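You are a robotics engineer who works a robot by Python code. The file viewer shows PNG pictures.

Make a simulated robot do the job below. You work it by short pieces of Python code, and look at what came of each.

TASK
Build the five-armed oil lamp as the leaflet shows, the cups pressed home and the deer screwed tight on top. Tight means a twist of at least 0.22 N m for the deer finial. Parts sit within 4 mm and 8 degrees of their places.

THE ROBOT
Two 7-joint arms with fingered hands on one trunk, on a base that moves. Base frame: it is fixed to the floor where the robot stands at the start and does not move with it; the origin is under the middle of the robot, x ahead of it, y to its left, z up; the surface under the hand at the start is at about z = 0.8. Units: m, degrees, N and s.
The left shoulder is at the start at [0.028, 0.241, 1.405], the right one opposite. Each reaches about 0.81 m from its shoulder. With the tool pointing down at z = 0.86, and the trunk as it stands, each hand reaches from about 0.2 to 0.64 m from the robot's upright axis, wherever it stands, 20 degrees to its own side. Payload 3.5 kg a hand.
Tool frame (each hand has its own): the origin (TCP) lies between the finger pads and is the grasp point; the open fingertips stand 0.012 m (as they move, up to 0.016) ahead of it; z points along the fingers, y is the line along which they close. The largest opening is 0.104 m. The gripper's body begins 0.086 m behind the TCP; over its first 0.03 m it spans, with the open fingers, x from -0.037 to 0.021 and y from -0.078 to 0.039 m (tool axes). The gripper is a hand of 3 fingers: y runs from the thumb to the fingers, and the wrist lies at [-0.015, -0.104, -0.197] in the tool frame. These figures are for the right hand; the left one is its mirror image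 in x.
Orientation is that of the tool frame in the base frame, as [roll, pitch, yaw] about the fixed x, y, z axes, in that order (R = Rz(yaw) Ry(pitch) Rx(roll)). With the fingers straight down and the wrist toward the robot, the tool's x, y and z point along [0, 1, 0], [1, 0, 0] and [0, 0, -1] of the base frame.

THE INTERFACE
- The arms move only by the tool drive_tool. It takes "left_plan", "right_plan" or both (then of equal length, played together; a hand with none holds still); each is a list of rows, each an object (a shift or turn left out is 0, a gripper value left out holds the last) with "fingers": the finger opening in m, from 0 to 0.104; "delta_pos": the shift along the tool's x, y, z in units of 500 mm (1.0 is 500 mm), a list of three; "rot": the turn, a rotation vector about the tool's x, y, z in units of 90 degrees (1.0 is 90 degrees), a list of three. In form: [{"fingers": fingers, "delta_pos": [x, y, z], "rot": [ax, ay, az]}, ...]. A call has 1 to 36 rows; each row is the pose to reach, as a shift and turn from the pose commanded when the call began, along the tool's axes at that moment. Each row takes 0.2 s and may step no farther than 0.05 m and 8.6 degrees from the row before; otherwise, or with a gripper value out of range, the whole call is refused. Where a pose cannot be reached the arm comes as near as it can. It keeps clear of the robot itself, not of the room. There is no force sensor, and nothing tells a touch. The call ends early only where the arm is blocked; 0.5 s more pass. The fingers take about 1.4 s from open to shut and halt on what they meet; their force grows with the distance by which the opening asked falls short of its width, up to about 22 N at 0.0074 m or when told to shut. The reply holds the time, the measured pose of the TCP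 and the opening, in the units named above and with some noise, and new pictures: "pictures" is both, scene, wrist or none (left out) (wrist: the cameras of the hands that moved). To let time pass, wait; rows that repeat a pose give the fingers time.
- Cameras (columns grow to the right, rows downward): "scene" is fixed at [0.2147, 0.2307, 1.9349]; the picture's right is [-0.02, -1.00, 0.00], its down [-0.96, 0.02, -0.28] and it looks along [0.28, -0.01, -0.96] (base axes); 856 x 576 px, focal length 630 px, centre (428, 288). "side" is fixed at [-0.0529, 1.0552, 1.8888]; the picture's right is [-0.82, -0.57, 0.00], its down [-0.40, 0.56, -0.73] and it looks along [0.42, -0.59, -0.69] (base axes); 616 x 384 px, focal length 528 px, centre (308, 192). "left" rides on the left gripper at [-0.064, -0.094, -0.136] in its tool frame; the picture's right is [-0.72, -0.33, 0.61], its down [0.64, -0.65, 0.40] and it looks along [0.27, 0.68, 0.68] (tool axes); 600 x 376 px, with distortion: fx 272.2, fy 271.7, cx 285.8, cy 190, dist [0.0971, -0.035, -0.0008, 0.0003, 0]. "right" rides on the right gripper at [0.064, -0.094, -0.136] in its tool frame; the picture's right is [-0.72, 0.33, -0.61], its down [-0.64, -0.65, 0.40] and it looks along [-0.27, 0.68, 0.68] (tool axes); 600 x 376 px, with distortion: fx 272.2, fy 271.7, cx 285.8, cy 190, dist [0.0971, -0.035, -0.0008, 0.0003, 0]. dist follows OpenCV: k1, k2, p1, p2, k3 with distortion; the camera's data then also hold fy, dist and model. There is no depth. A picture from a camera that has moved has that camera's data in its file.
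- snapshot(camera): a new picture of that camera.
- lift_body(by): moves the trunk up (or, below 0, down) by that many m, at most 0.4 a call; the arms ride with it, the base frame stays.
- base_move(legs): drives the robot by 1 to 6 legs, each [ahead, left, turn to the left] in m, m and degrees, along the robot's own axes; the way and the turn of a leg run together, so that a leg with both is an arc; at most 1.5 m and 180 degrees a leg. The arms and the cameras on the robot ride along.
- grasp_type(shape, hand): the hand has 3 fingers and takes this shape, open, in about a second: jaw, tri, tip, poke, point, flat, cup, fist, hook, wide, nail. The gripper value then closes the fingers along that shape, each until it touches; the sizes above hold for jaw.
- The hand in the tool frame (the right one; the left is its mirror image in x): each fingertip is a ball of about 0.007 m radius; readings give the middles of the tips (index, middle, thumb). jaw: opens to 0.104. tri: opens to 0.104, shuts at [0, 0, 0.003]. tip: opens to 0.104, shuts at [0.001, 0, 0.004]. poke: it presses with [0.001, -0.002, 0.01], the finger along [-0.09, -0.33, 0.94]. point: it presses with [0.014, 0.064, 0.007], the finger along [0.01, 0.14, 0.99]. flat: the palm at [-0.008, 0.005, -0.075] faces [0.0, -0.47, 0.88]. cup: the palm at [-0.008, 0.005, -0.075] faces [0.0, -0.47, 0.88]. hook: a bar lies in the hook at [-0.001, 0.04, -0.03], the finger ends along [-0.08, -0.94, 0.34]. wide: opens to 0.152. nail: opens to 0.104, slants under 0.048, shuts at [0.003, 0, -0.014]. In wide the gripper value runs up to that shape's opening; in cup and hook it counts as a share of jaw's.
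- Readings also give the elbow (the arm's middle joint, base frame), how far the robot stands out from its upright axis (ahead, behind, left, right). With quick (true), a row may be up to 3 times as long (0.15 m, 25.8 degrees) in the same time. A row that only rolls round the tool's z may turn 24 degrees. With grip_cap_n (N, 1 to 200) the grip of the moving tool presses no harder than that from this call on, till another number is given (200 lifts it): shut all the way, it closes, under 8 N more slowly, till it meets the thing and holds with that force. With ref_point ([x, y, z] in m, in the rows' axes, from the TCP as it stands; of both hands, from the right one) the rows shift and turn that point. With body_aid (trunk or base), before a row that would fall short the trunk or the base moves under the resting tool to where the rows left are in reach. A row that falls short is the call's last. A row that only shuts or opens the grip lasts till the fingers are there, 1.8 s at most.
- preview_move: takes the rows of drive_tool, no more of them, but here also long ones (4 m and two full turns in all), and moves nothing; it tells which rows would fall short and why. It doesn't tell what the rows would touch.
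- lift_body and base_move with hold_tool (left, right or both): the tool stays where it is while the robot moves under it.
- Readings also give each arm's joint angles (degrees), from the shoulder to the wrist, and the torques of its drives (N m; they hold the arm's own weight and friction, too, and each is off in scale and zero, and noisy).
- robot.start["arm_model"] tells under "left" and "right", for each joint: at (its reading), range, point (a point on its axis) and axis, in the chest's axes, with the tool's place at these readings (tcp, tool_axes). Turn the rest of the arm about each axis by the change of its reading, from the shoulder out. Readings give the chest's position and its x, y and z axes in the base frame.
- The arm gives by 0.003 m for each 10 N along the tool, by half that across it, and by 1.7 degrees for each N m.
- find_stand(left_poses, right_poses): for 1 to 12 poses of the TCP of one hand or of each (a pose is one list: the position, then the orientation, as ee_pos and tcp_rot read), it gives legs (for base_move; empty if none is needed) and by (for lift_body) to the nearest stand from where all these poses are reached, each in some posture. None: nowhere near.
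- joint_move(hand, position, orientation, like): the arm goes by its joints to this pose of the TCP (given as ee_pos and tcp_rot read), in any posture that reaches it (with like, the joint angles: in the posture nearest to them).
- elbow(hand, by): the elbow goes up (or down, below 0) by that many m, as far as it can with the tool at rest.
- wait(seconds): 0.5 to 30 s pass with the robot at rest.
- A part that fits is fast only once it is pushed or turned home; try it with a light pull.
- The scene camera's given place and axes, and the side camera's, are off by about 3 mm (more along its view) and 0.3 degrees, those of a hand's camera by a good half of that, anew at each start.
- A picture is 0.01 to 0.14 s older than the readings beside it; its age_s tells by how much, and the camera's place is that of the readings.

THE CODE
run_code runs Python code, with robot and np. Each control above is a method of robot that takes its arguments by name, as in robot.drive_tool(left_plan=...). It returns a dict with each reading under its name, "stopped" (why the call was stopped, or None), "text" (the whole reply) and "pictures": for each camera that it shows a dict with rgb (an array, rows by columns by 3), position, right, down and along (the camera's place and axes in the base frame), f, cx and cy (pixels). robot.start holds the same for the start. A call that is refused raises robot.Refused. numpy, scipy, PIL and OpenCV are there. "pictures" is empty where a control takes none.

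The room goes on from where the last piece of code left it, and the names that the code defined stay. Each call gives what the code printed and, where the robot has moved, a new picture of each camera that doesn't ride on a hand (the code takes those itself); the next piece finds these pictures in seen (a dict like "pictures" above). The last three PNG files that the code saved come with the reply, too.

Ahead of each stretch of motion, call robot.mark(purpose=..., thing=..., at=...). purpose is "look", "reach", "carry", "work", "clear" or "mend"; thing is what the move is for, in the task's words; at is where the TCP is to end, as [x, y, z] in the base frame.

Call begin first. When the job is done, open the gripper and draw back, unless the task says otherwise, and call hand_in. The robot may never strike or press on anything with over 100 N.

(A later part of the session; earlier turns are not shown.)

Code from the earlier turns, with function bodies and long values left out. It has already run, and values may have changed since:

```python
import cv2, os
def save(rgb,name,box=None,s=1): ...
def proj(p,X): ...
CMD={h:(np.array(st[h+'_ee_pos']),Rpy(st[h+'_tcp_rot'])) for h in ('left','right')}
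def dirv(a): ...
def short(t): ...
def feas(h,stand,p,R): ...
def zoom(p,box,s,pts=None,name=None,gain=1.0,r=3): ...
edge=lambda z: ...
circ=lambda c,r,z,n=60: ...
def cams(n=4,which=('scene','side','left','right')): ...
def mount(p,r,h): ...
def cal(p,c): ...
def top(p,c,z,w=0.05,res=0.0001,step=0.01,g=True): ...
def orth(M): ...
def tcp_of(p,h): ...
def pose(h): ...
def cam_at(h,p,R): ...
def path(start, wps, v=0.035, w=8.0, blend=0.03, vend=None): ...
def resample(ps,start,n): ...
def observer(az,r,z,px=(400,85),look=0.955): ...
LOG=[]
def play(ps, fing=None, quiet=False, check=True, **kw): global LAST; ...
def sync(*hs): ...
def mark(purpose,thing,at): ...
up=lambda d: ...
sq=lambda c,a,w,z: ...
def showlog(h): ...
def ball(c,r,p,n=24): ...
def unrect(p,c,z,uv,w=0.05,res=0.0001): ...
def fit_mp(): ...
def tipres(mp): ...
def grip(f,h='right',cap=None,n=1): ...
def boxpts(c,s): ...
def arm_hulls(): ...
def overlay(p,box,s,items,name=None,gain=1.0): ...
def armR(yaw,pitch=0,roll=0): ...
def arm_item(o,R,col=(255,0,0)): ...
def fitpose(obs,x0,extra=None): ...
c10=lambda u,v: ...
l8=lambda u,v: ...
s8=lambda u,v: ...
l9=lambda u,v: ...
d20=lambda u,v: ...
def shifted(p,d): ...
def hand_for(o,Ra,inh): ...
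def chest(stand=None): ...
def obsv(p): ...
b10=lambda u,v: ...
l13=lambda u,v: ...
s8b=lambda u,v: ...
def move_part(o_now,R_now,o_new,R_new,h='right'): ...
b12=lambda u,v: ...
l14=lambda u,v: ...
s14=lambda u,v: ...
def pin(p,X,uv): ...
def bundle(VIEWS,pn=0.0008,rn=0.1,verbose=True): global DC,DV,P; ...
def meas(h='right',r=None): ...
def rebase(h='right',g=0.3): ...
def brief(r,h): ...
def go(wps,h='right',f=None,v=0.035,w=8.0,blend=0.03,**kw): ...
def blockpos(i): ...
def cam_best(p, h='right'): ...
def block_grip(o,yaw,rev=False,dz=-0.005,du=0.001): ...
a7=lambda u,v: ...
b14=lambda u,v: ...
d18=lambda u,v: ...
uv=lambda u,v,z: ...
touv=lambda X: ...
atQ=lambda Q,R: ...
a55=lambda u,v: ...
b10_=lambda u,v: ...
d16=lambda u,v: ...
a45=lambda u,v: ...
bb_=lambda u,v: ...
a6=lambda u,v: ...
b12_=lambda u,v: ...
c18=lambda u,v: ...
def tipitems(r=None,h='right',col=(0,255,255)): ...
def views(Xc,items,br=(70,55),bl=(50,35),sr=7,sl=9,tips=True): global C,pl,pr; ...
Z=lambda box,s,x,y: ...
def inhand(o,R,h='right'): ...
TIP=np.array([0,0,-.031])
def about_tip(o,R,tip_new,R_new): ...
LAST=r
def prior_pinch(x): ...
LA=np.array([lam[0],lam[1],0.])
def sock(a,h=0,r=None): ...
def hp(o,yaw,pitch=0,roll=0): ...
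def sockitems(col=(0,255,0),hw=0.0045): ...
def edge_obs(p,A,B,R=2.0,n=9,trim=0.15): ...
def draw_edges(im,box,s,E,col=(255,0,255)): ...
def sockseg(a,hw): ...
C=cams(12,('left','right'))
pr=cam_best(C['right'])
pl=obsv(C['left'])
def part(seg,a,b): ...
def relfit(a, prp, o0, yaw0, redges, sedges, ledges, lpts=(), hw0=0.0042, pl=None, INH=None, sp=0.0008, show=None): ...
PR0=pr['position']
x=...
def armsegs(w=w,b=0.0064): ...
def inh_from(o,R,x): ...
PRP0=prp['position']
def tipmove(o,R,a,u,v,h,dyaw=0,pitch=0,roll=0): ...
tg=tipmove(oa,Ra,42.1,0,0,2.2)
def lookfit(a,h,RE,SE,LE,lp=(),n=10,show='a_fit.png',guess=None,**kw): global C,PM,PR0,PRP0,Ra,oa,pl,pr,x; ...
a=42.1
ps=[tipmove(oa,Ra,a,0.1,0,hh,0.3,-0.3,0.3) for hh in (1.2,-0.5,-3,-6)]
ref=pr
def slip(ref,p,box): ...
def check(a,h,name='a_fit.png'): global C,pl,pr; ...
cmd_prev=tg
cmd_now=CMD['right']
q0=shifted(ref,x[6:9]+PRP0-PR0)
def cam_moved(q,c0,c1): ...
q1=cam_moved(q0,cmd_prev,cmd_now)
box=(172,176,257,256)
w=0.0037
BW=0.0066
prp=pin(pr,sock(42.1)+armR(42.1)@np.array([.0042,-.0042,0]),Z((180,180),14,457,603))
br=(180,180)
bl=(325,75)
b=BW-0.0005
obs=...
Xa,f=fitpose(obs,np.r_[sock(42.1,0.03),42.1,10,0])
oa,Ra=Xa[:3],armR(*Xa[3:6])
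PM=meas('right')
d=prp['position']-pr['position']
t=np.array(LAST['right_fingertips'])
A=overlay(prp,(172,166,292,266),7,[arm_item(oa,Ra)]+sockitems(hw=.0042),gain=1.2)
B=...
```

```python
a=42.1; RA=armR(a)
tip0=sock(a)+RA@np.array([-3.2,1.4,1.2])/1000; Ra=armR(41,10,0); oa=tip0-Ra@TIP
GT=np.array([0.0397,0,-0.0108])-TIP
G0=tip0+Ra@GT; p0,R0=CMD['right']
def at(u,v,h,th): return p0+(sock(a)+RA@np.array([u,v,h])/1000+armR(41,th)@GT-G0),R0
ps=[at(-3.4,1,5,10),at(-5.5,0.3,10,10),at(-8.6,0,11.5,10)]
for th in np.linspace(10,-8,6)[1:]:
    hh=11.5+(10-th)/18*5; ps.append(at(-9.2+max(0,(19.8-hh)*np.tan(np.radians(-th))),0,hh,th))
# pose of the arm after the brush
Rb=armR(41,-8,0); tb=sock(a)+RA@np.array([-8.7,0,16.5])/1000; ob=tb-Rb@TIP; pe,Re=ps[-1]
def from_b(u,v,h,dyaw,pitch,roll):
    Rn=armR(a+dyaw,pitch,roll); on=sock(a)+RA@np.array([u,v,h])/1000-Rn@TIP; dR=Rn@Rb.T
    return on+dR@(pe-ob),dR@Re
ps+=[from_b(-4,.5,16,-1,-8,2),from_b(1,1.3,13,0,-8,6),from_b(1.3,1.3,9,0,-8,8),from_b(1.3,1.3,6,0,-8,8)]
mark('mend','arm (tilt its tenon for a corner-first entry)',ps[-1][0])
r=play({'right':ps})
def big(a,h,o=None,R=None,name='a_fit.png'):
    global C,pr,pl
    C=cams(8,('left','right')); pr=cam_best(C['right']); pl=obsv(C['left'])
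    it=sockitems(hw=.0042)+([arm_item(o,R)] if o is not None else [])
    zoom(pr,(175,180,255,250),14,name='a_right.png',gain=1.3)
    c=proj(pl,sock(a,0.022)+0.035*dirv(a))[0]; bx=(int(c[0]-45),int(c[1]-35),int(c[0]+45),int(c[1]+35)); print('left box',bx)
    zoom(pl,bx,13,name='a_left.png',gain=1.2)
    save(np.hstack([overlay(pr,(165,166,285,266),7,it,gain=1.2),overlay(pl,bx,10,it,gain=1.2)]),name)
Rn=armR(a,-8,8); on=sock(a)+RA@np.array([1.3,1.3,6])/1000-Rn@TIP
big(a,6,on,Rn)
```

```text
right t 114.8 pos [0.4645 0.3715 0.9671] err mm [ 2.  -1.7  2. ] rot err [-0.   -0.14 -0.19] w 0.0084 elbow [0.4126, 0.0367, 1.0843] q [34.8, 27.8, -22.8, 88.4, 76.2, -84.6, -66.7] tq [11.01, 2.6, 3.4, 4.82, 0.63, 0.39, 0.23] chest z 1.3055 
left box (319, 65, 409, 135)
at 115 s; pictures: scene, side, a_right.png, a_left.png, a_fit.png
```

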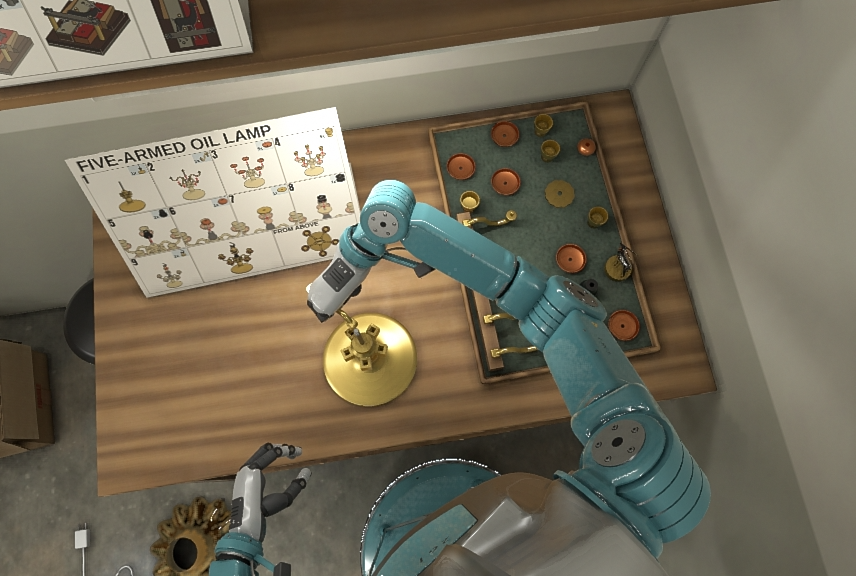

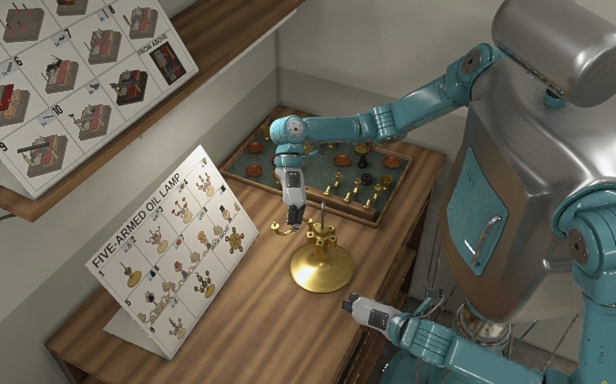

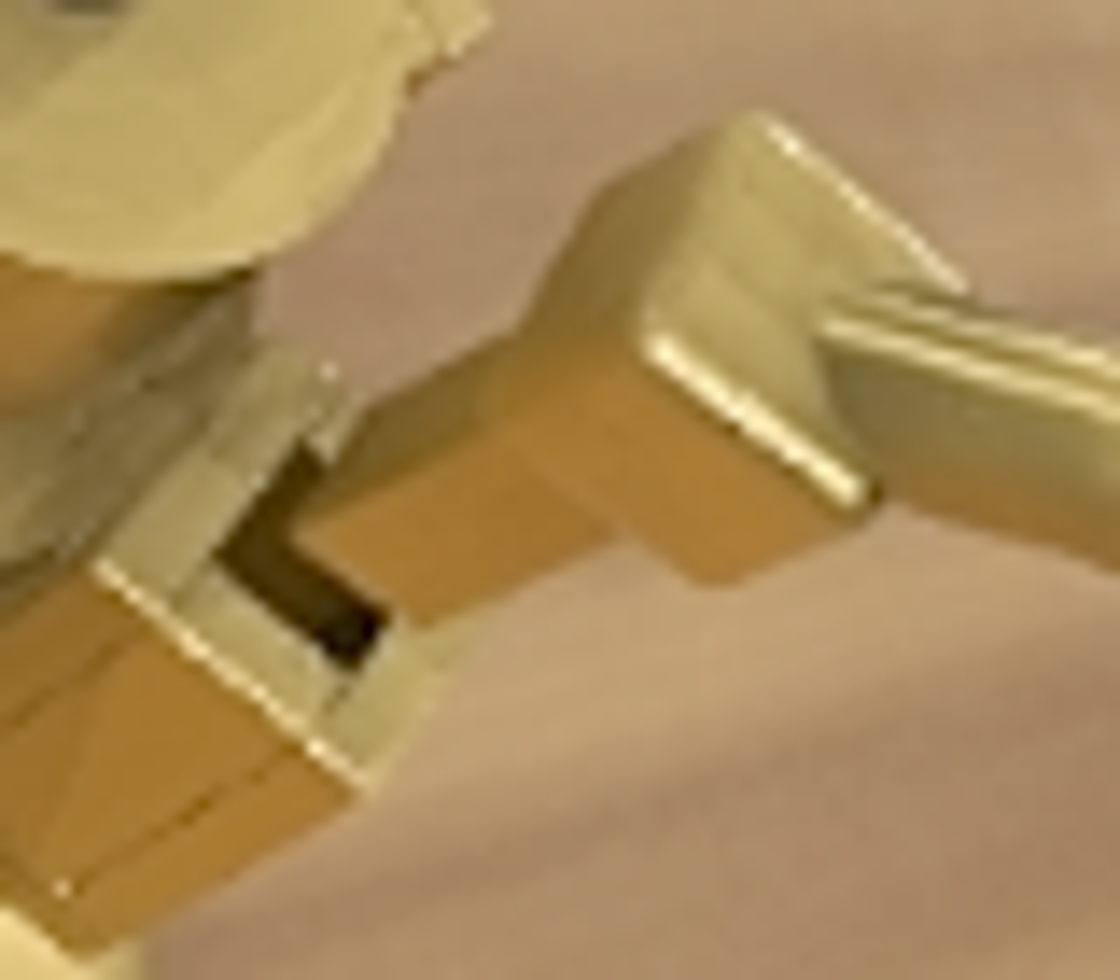

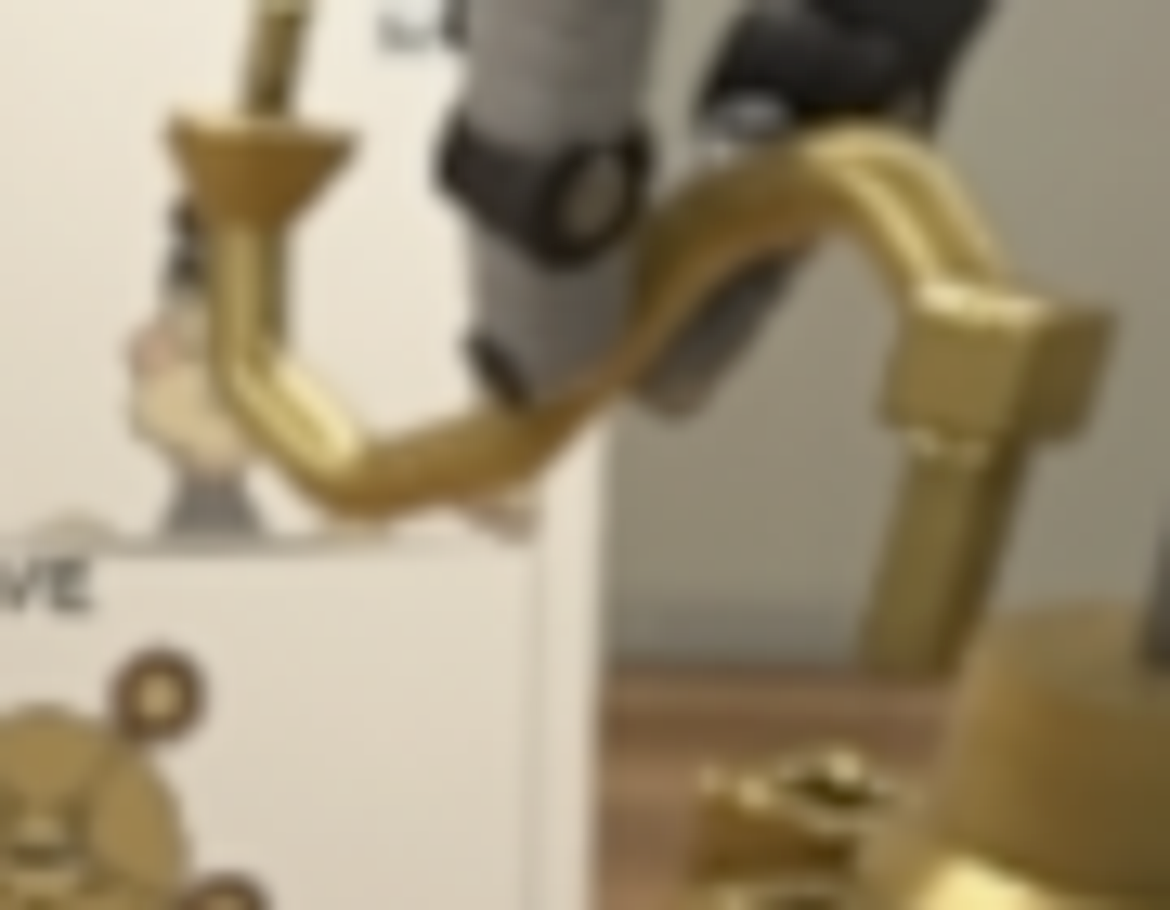

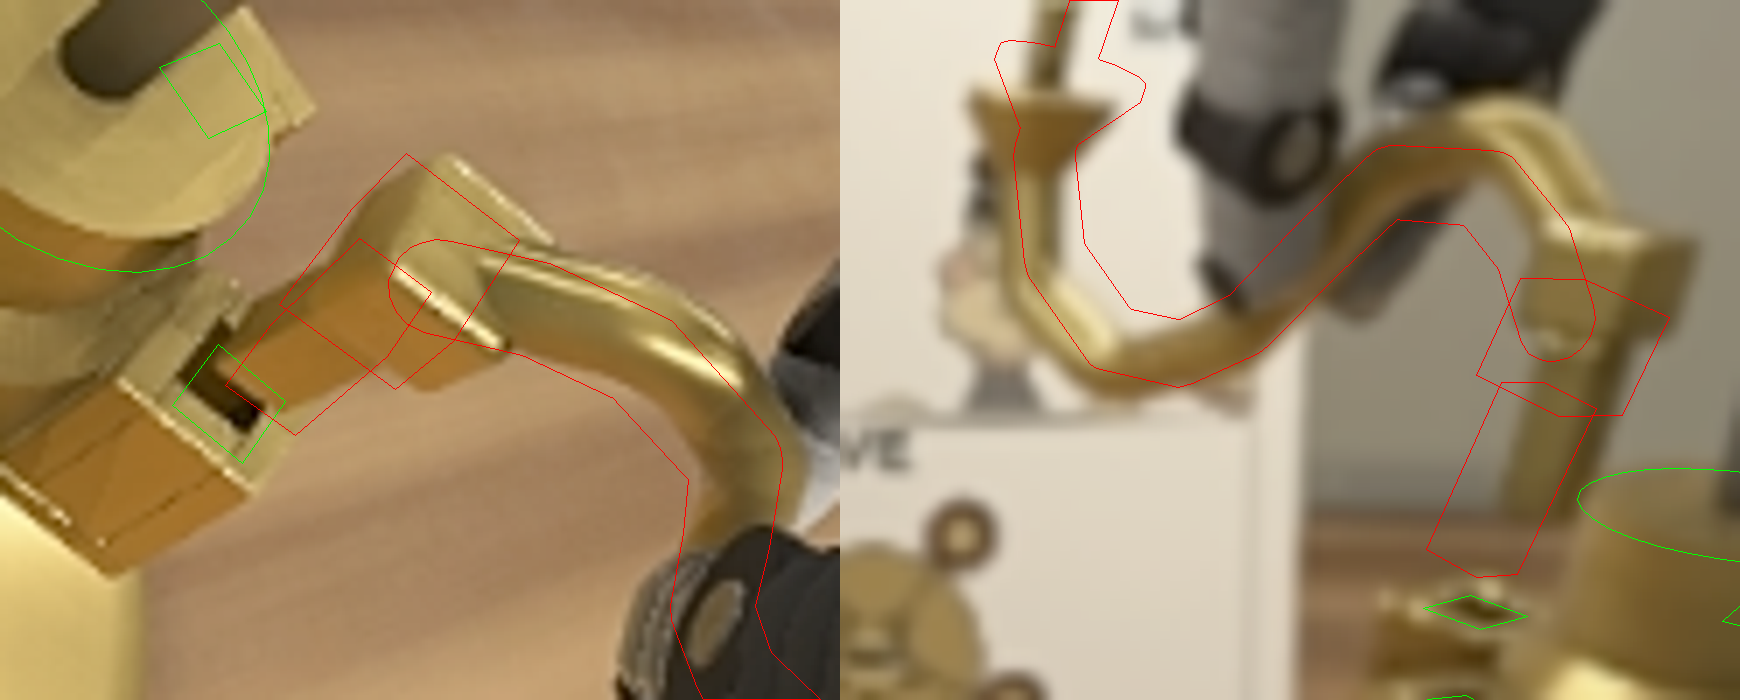

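```python
print(LAST['right_fingertips'])
br=(175,180); bl=(319,65)
def pinr(x1,y1,x2,y2,br=br,s=14,a=a):
    # pin by the hole's two near corners (inner, outer)
    uvm=(Z(br,s,x1,y1)+Z(br,s,x2,y2))/2
    q=pin(pr,sock(a)+armR(a)@np.array([0,-.0042,0]),uvm); print('pin',((q['position']-pr['position'])*1000).round(1)); return q
prp=pinr(210,553,352,672)
obs=[(prp,(-w,-w,-.031),Z(br,14,292,532),.4),(prp,(w,-w,-.031),Z(br,14,418,632),.4),
(prp,(-b,-b,-.0003),Z(br,14,655,345),.5),(prp,(-b,b,-.0003),Z(br,14,762,118),.5),(prp,(b,-b,-.0003),Z(br,14,862,497),.5),(prp,(b,-b,-.011),Z(br,14,712,590),.5),
(pl,(.086,0,-.0012),Z(bl,13,263,128),.5),(pl,(0,0,-.031),Z(bl,13,915,665),.6),(pl,(0,0,-.0055),Z(bl,13,997,360),.4)]
def fitrep(obs,x0,a=a):
    global oa,Ra,Xa
    Xa,f=fitpose(obs,x0); oa,Ra=Xa[:3],armR(*Xa[3:6]); print(f.round(1))
    print('tip',(armR(a).T@(oa+Ra@TIP-sock(a))*1000).round(2),'dyaw,pitch,roll',(Xa[3:]-[a,0,0]).round(1))
    PM=meas('right'); d=prp['position']-pr['position']; t=np.array(LAST['right_fingertips']); print('pinch in arm',(Ra.T@(PM[0]+d+PM[1]@((t[0]+t[2])/2)-oa)*1000).round(1))
    it=[arm_item(oa,Ra)]+sockitems(hw=.0042)
    c=proj(pl,sock(a,0.022)+0.035*dirv(a))[0]; bx=(int(c[0]-45),int(c[1]-35),int(c[0]+45),int(c[1]+35))
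    save(np.hstack([overlay(prp,(165,166,285,266),7,it,gain=1.2),overlay(pl,bx,10,it,gain=1.2)]),'a_fit.png')
fitrep(obs,np.r_[sock(a,0.04),a,0,8])
```

```text
[[0.0027, 0.0081, 0.0033], [-0.0076, -0.0024, -0.0581], [0.0002, -0.0105, 0.0024]]
pin [ 2.6 -0.3 -1. ]
[ 0.7  1.1  2.3  1.1 -3.5 -3.  -0.2 -2.2  0.8  2.7 -0.2 -0.  -0.6  3.4 -0.7 -1.5  0.7 -1. ]
tip [-0.79 -5.8  12.45] dyaw,pitch,roll [5.2 0.9 6.5]
pinch in arm [38.9  0.7 -9.1]
at 115 s; pictures: a_fit.png
```

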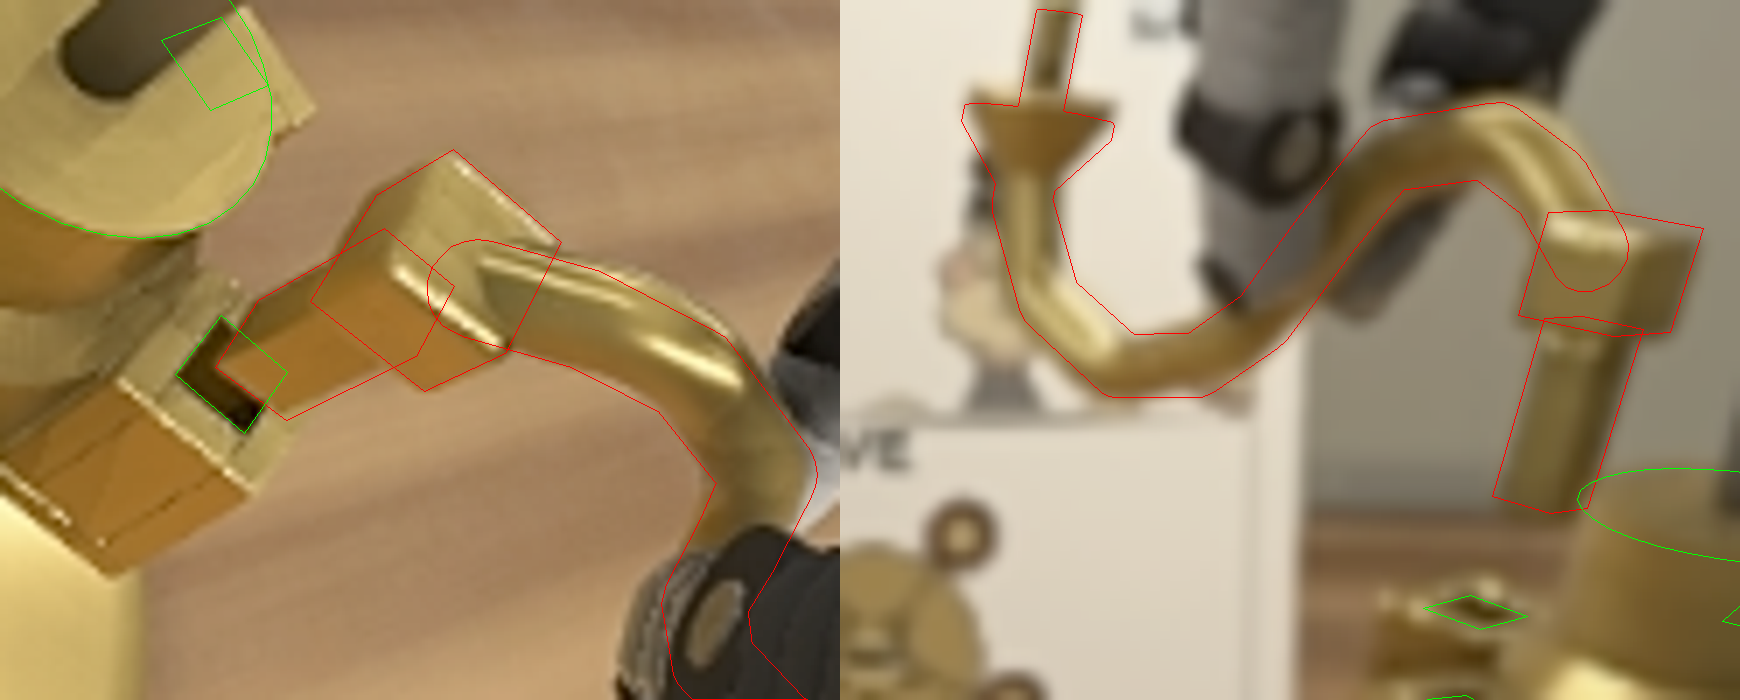

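```python
ps=[tipmove(oa,Ra,a,0.3,-2,11.5,2.5,-3,7),tipmove(oa,Ra,a,1.3,1.0,9.5,0,-7,8),tipmove(oa,Ra,a,1.3,1.2,7,0,-7,8),tipmove(oa,Ra,a,1.3,1.2,4.5,0,-7,8)]
mark('carry','arm',ps[-1][0]-up(0.022))
r=play({'right':ps}); print(r['right_fingertips'])
Rn=armR(a,-7,8); on=sock(a)+RA@np.array([1.3,1.2,4.5])/1000-Rn@TIP
big(a,6,on,Rn)
```

```text
right t 115.8 pos [0.4615 0.3733 0.9632] err mm [ 1.6 -1.3  0.8] rot err [ 0.27  0.09 -0.04] w 0.0082 elbow [0.3898, 0.0098, 1.0669] q [26.4, 28.4, -18.6, 97.4, 71.8, -76.4, -66.5] tq [9.94, 2.8, 3.19, 4.77, 0.63, 0.6, 0.18] chest z 1.3057 
[[0.0027, 0.0081, 0.0033], [-0.0076, -0.0024, -0.0581], [0.0002, -0.0105, 0.0024]]
left box (319, 65, 409, 135)
at 116 s; pictures: scene, side, a_right.png, a_left.png, a_fit.png
```

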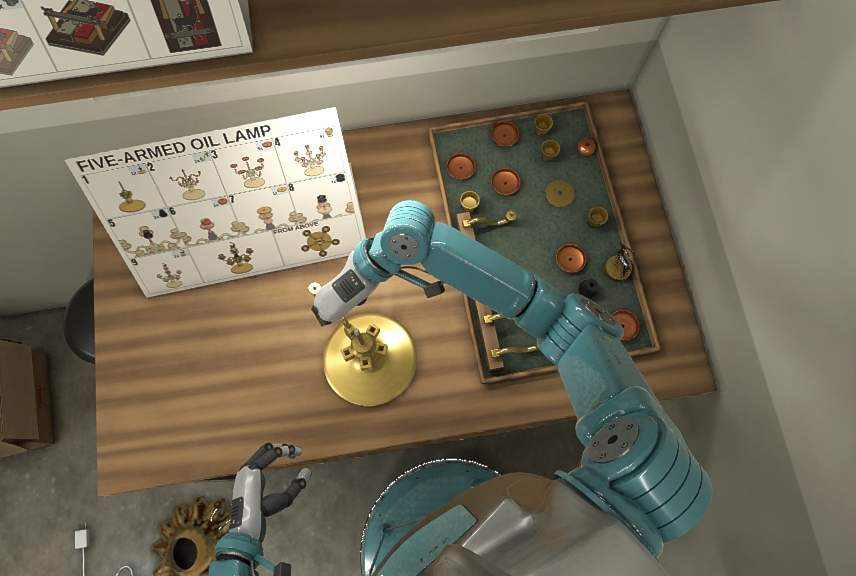

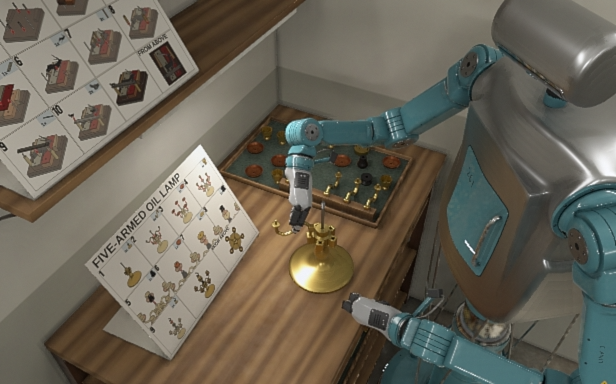

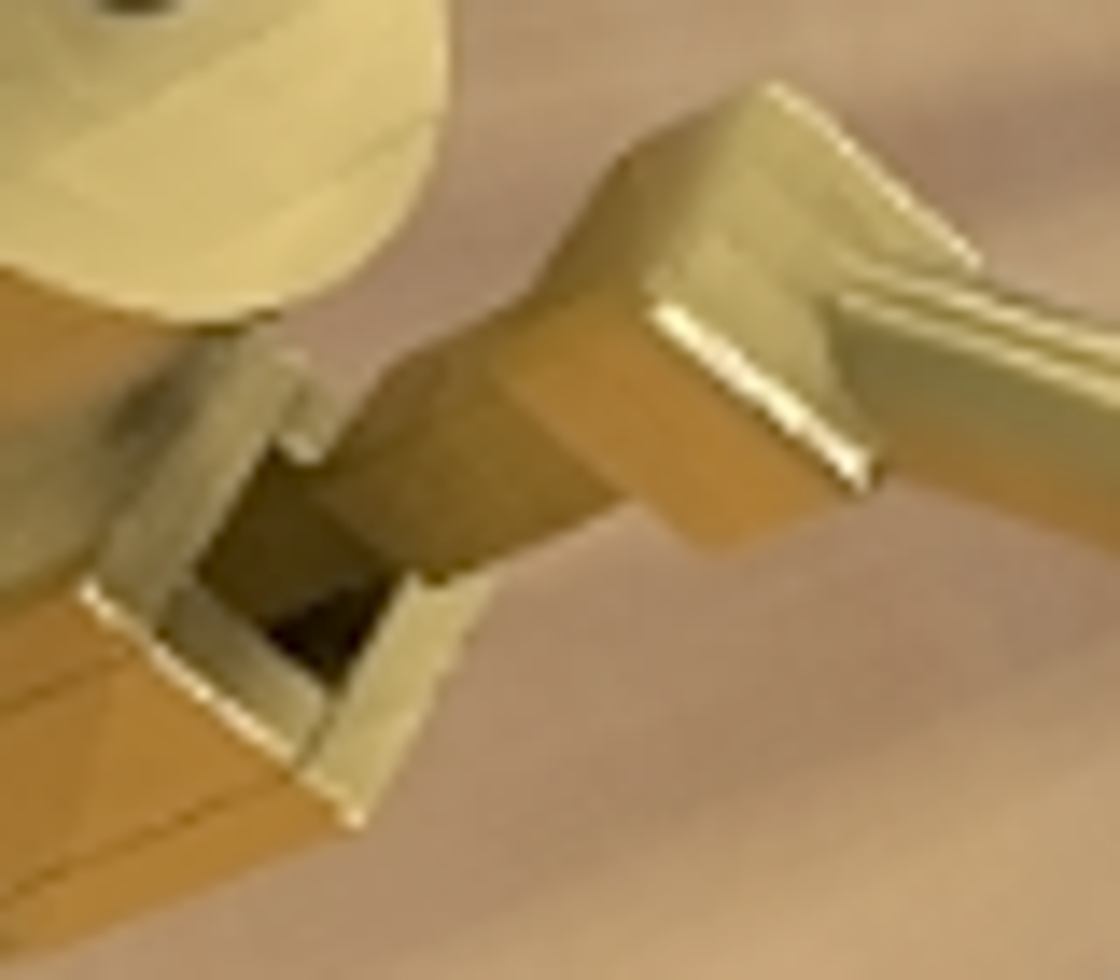

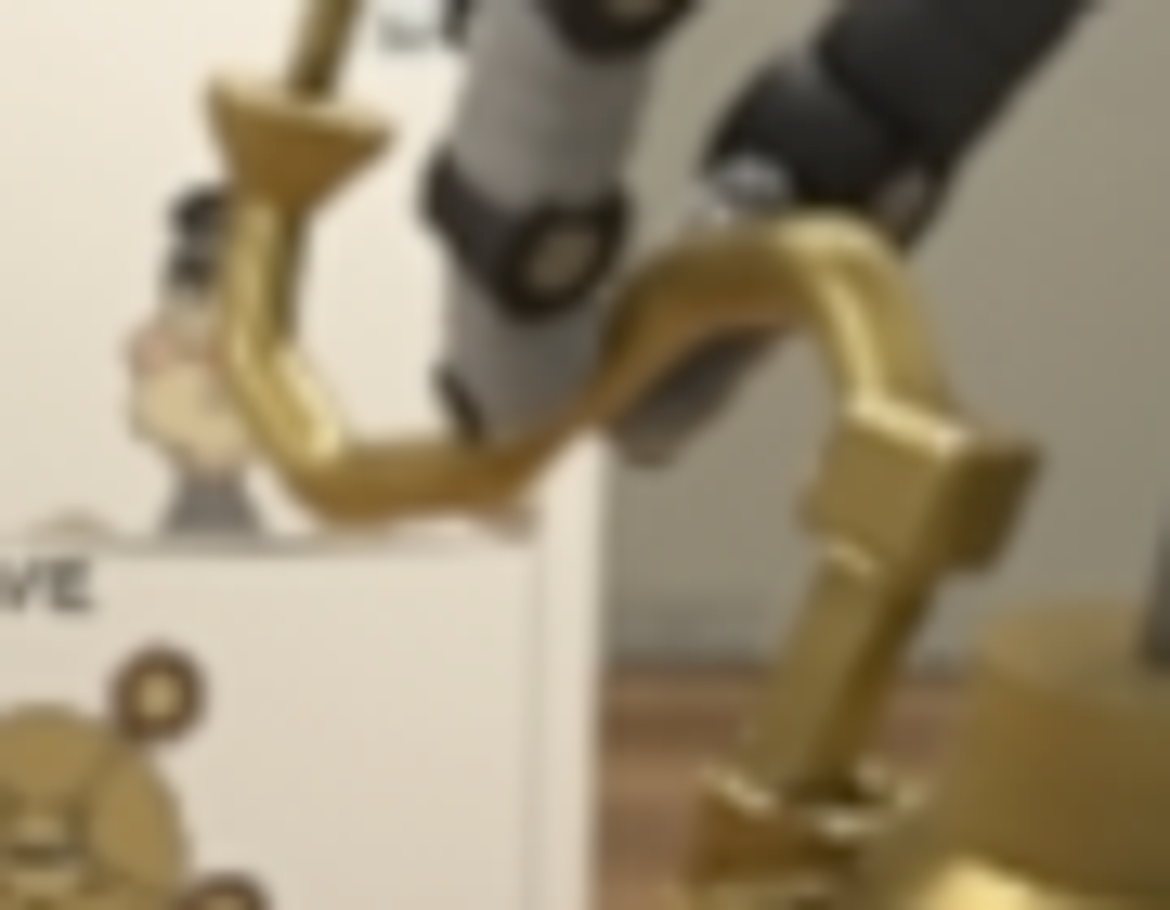

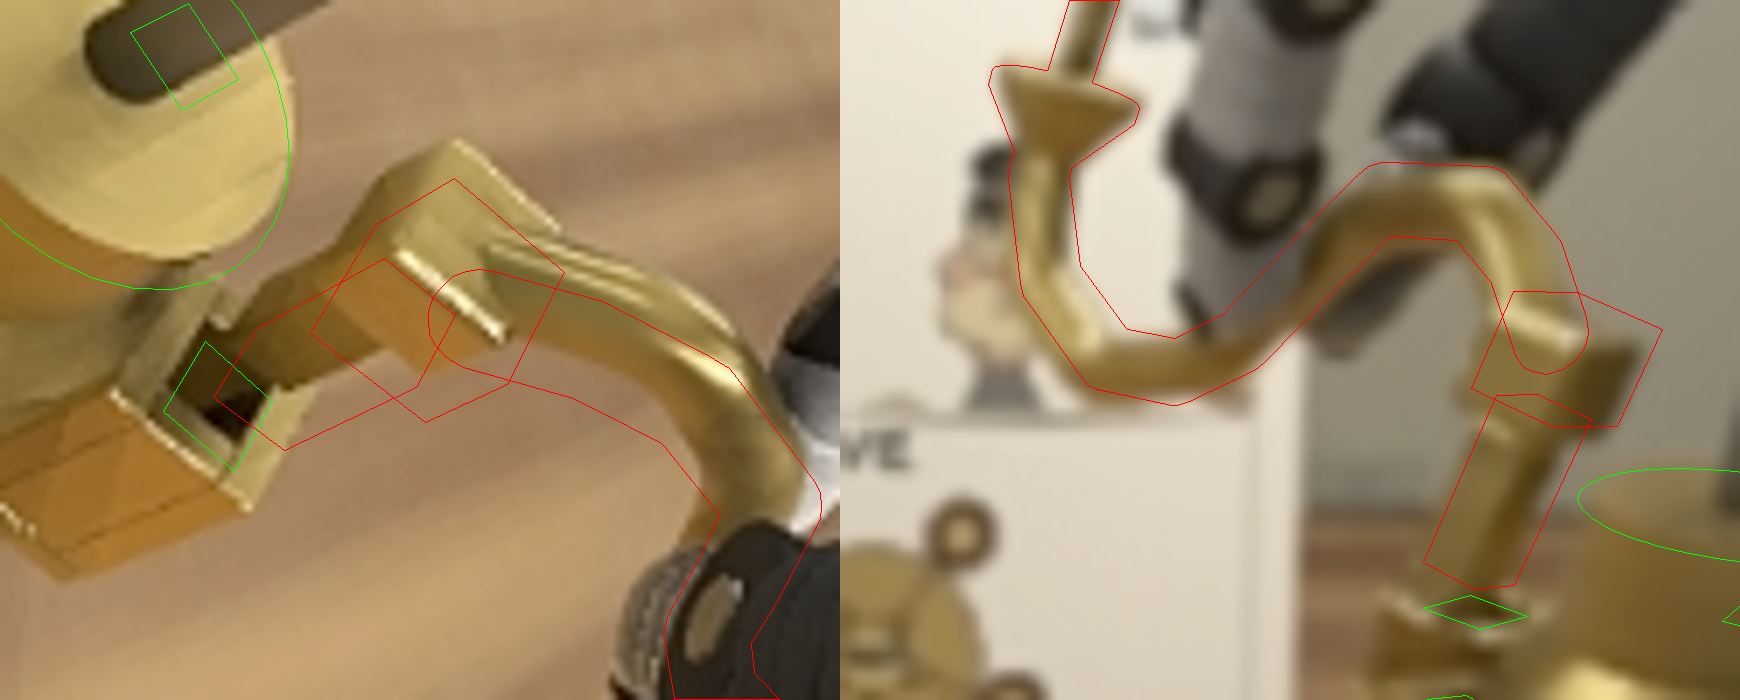

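```python
prp=pinr(195,575,338,692)
bt=0.0053; bb=0.0066
def mkobs(t1,t2,b1,b2,b3,b4,L,br=(175,180),s=14):
    o=[(prp,(-w,-w,-.031),t1,.4),(prp,(w,-w,-.031),t2,.4),(prp,(-bt,-bt-.0004,-.0003),b1,.5),(prp,(-bt,bt+.0004,-.0003),b2,.5),(prp,(bt,-bt-.0004,-.0003),b3,.5),(prp,(bb-.0004,-bb+.0004,-.011),b4,.5)]
    return [(p,X,Z(br,s,*u),sg) for p,X,u,sg in o if u is not None]+[(pl,X,Z(bl,13,*u),sg) for X,u,sg in L]
FL=(.086,0,-.0012); TP=(0,0,-.031); BC=(0,0,-.0055)
obs=mkobs((308,487),(432,587),(662,313),(770,90),(860,475),(715,557),[(FL,(302,110),.5),(TP,(802,772),.7),(BC,(925,488),.4)])
fitrep(obs,np.r_[sock(a,0.035),a,-7,8])
```

```text
pin [ 2.1 -0.4 -0.8]
[ 0.5  0.7  2.   1.1 -2.2 -2.   1.1  0.5 -1.3 -0.8 -0.6  0.4 -1.4  2.3 -0.6 -1.3  1.1 -1.4]
tip [0.87 4.32 3.92] dyaw,pitch,roll [-0.9 -7.  10.8]
pinch in arm [39.5  0.1 -9.3]
at 116 s; pictures: a_fit.png
```

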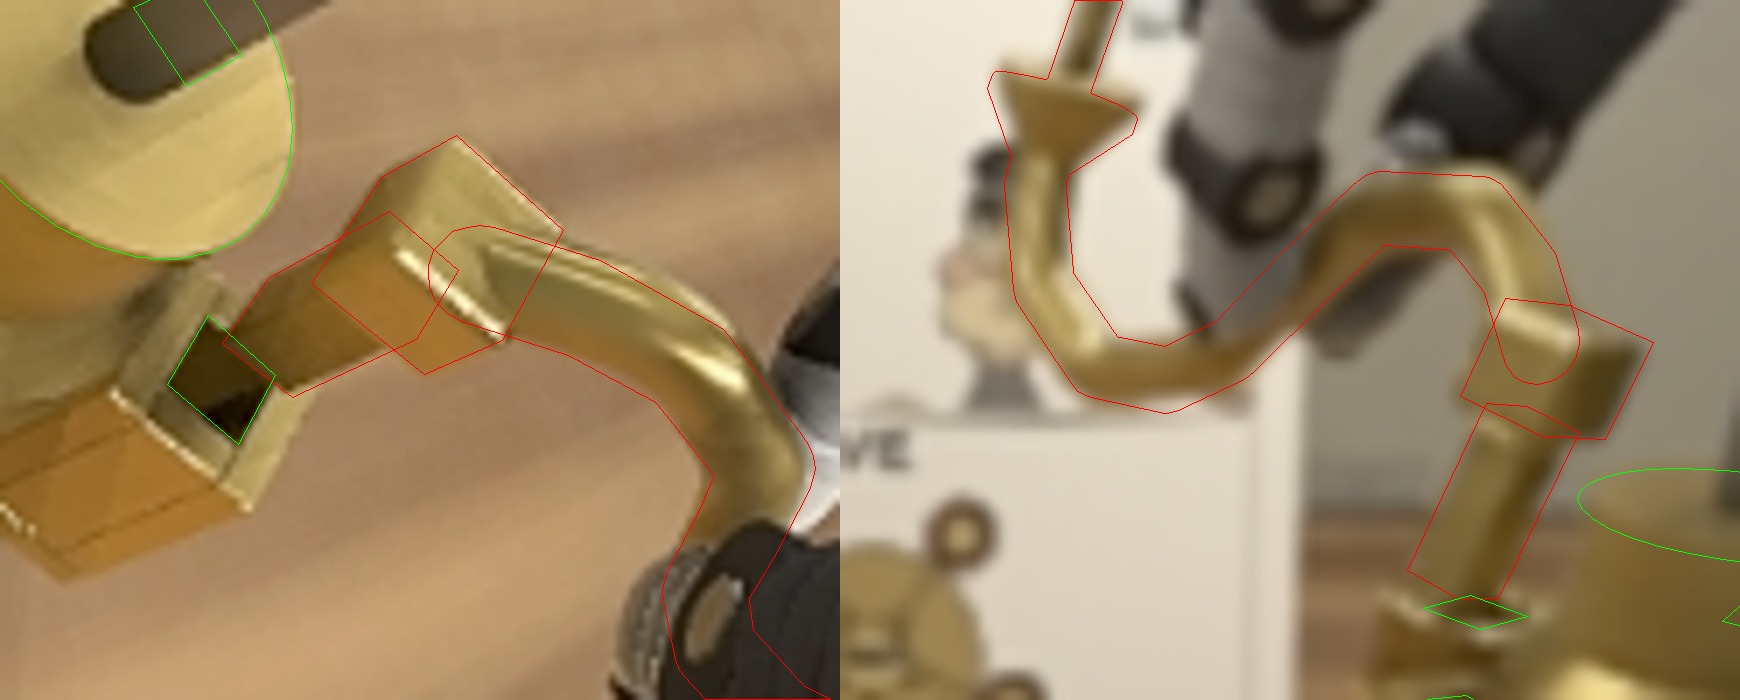

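```python
ps=[tipmove(oa,Ra,a,1.2,1.8,2.4,-0.5,-7,10.5),tipmove(oa,Ra,a,1.3,1.3,-0.2,-0.5,-7,10.5)]
r=play({'right':ps},check=False); print(r['right_fingertips'])
Rn=armR(a-.5,-7,10.5); on=sock(a)+RA@np.array([1.3,1.3,-0.2])/1000-Rn@TIP
big(a,6,on,Rn)
```

```text
right t 116.6 pos [0.4633 0.3716 0.9592] err mm [ 1.3 -1.3  0.9] rot err [ 0.01  0.2  -0.33] w 0.0082 elbow [0.389, 0.0092, 1.0682] q [26.6, 28.5, -18.9, 96.5, 71.8, -76.4, -67.1] tq [10.48, 2.92, 3.09, 4.82, 0.56, 0.43, 0.23] chest z 1.3057 
[[0.0027, 0.0081, 0.0033], [-0.0076, -0.0024, -0.0581], [0.0002, -0.0105, 0.0024]]
left box (319, 65, 409, 135)
at 117 s; pictures: scene, side, a_right.png, a_left.png, a_fit.png
```

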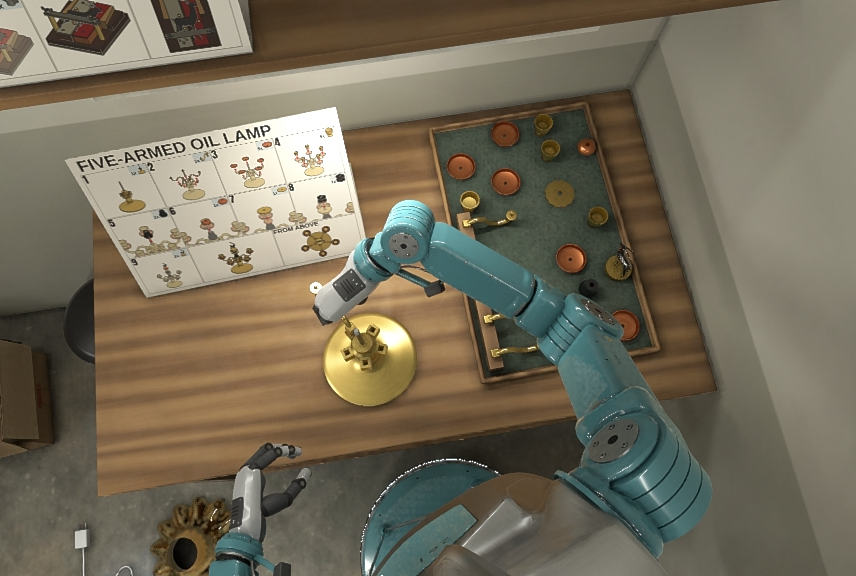

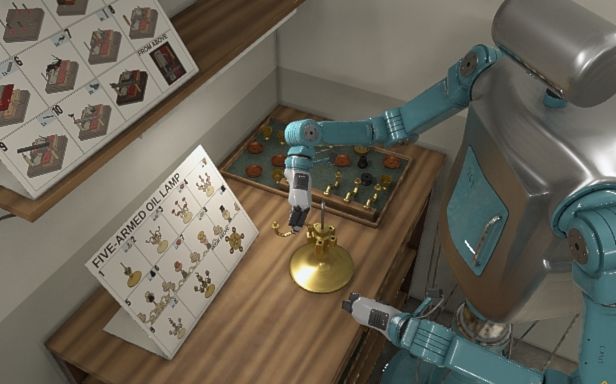

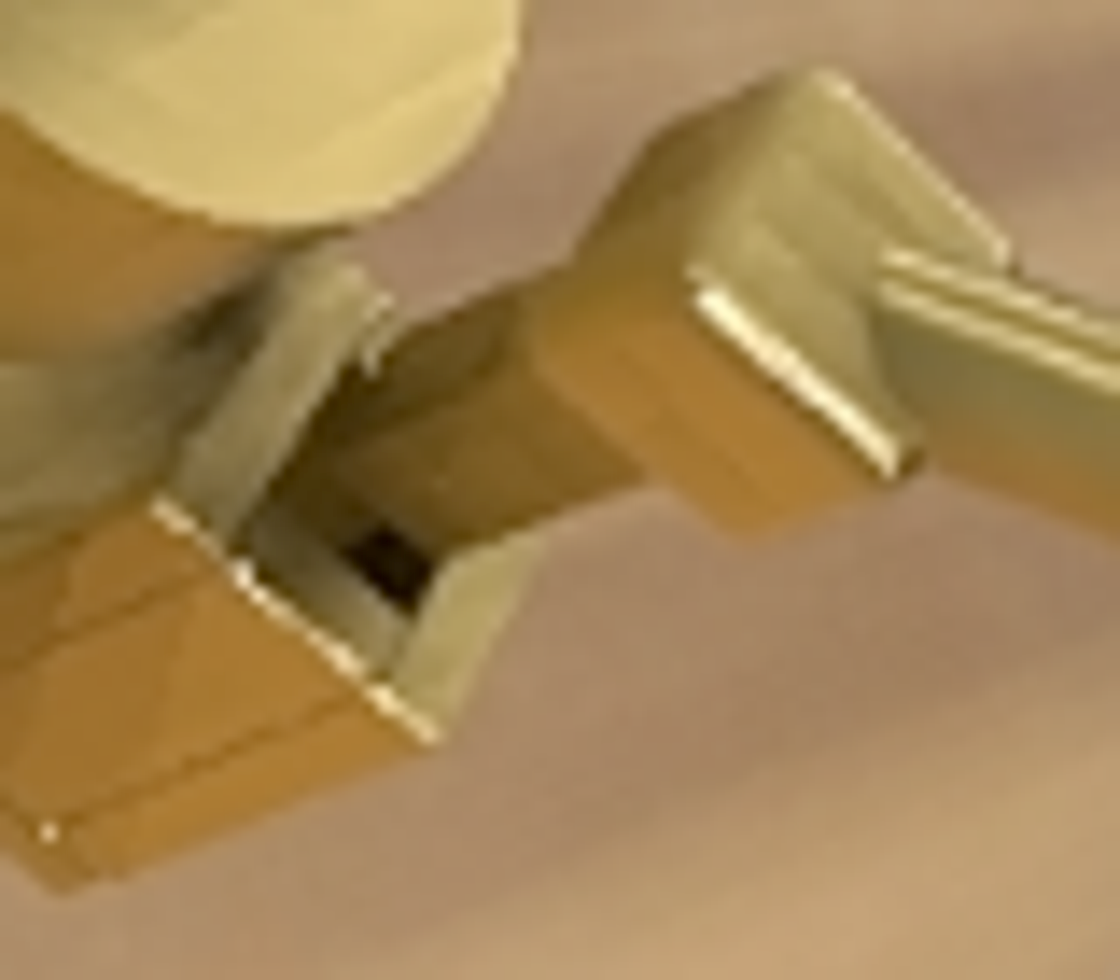

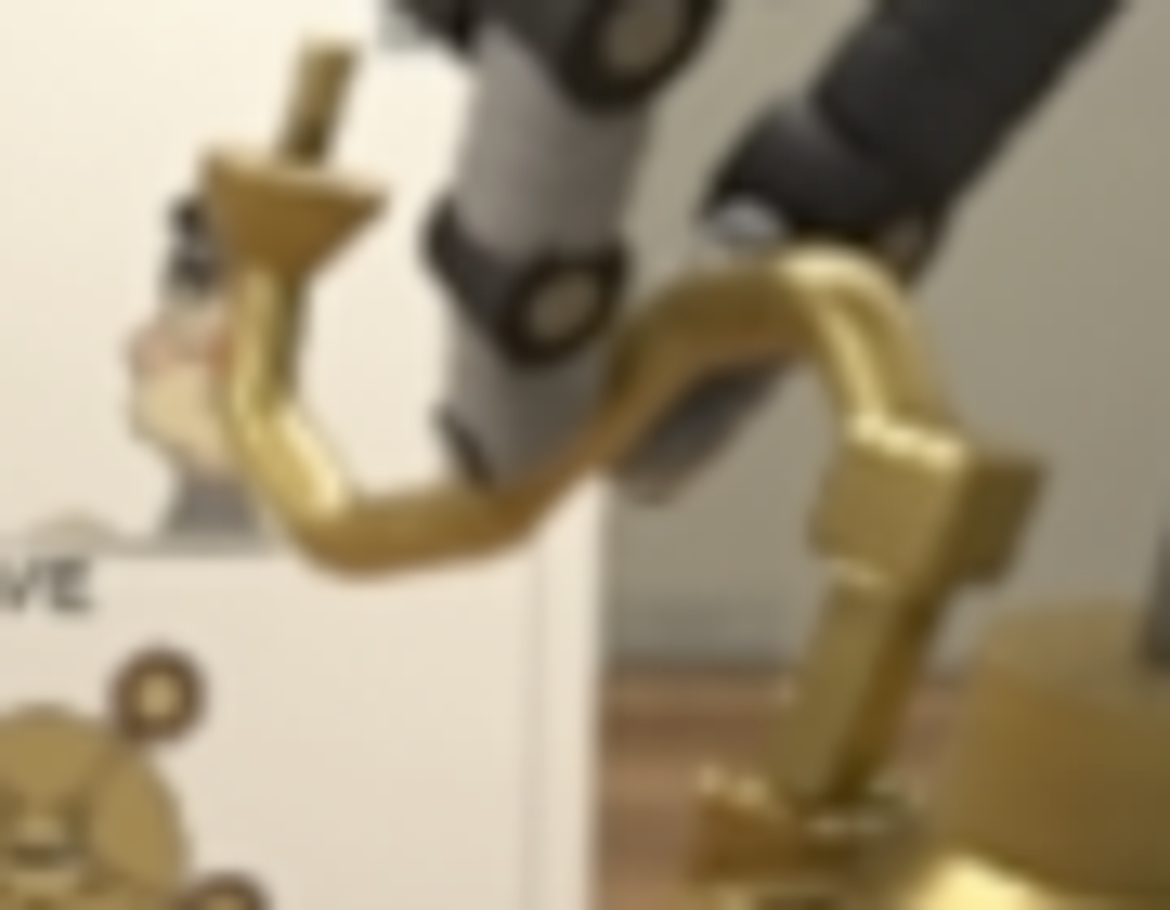

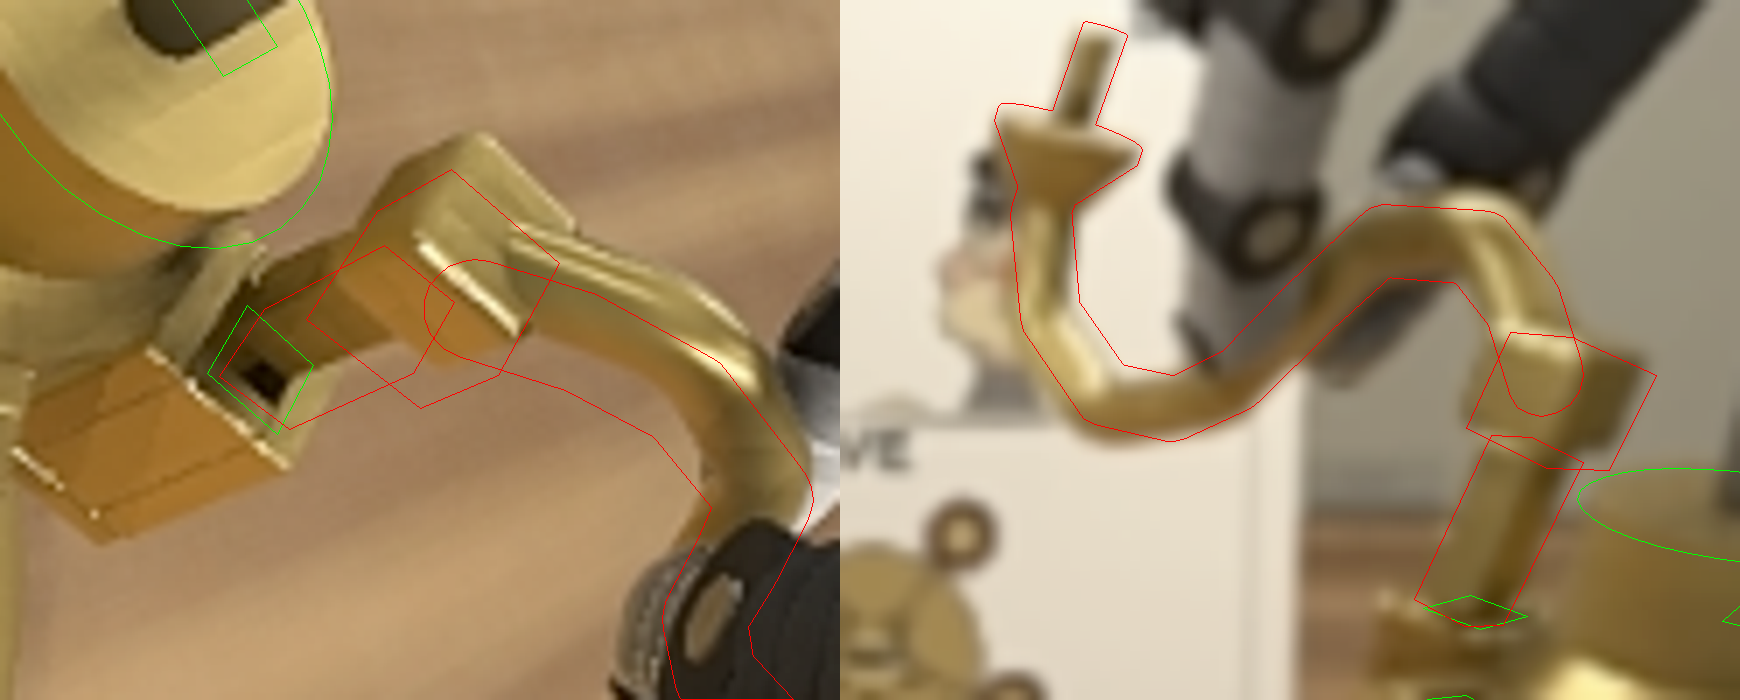

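```python
def nudge(steps,a=None,h='right'):
    p0,R0=CMD[h]; RA=armR(globals()['a'] if a is None else a)
    return [(p0+RA@np.array(s,float)/1000,R0) for s in steps]
r=play({'right':nudge([(-0.2,-1.5,-0.2),(-0.5,-2.6,-0.6),(-0.9,-2.6,-2.0)])},check=False)
big(a,6)
```

```text
right t 117.5 pos [0.4638 0.3685 0.9579] err mm [ 0.7 -1.9  1.6] rot err [-0.06  0.22 -0.39] w 0.0082 elbow [0.3893, 0.0094, 1.0641] q [26.0, 28.9, -18.6, 96.8, 72.0, -76.4, -67.3] tq [9.52, 4.02, 3.28, 5.26, 0.61, 0.57, 0.18] chest z 1.3057 
left box (319, 65, 409, 135)
at 117 s; pictures: scene, side, a_right.png, a_left.png, a_fit.png
```

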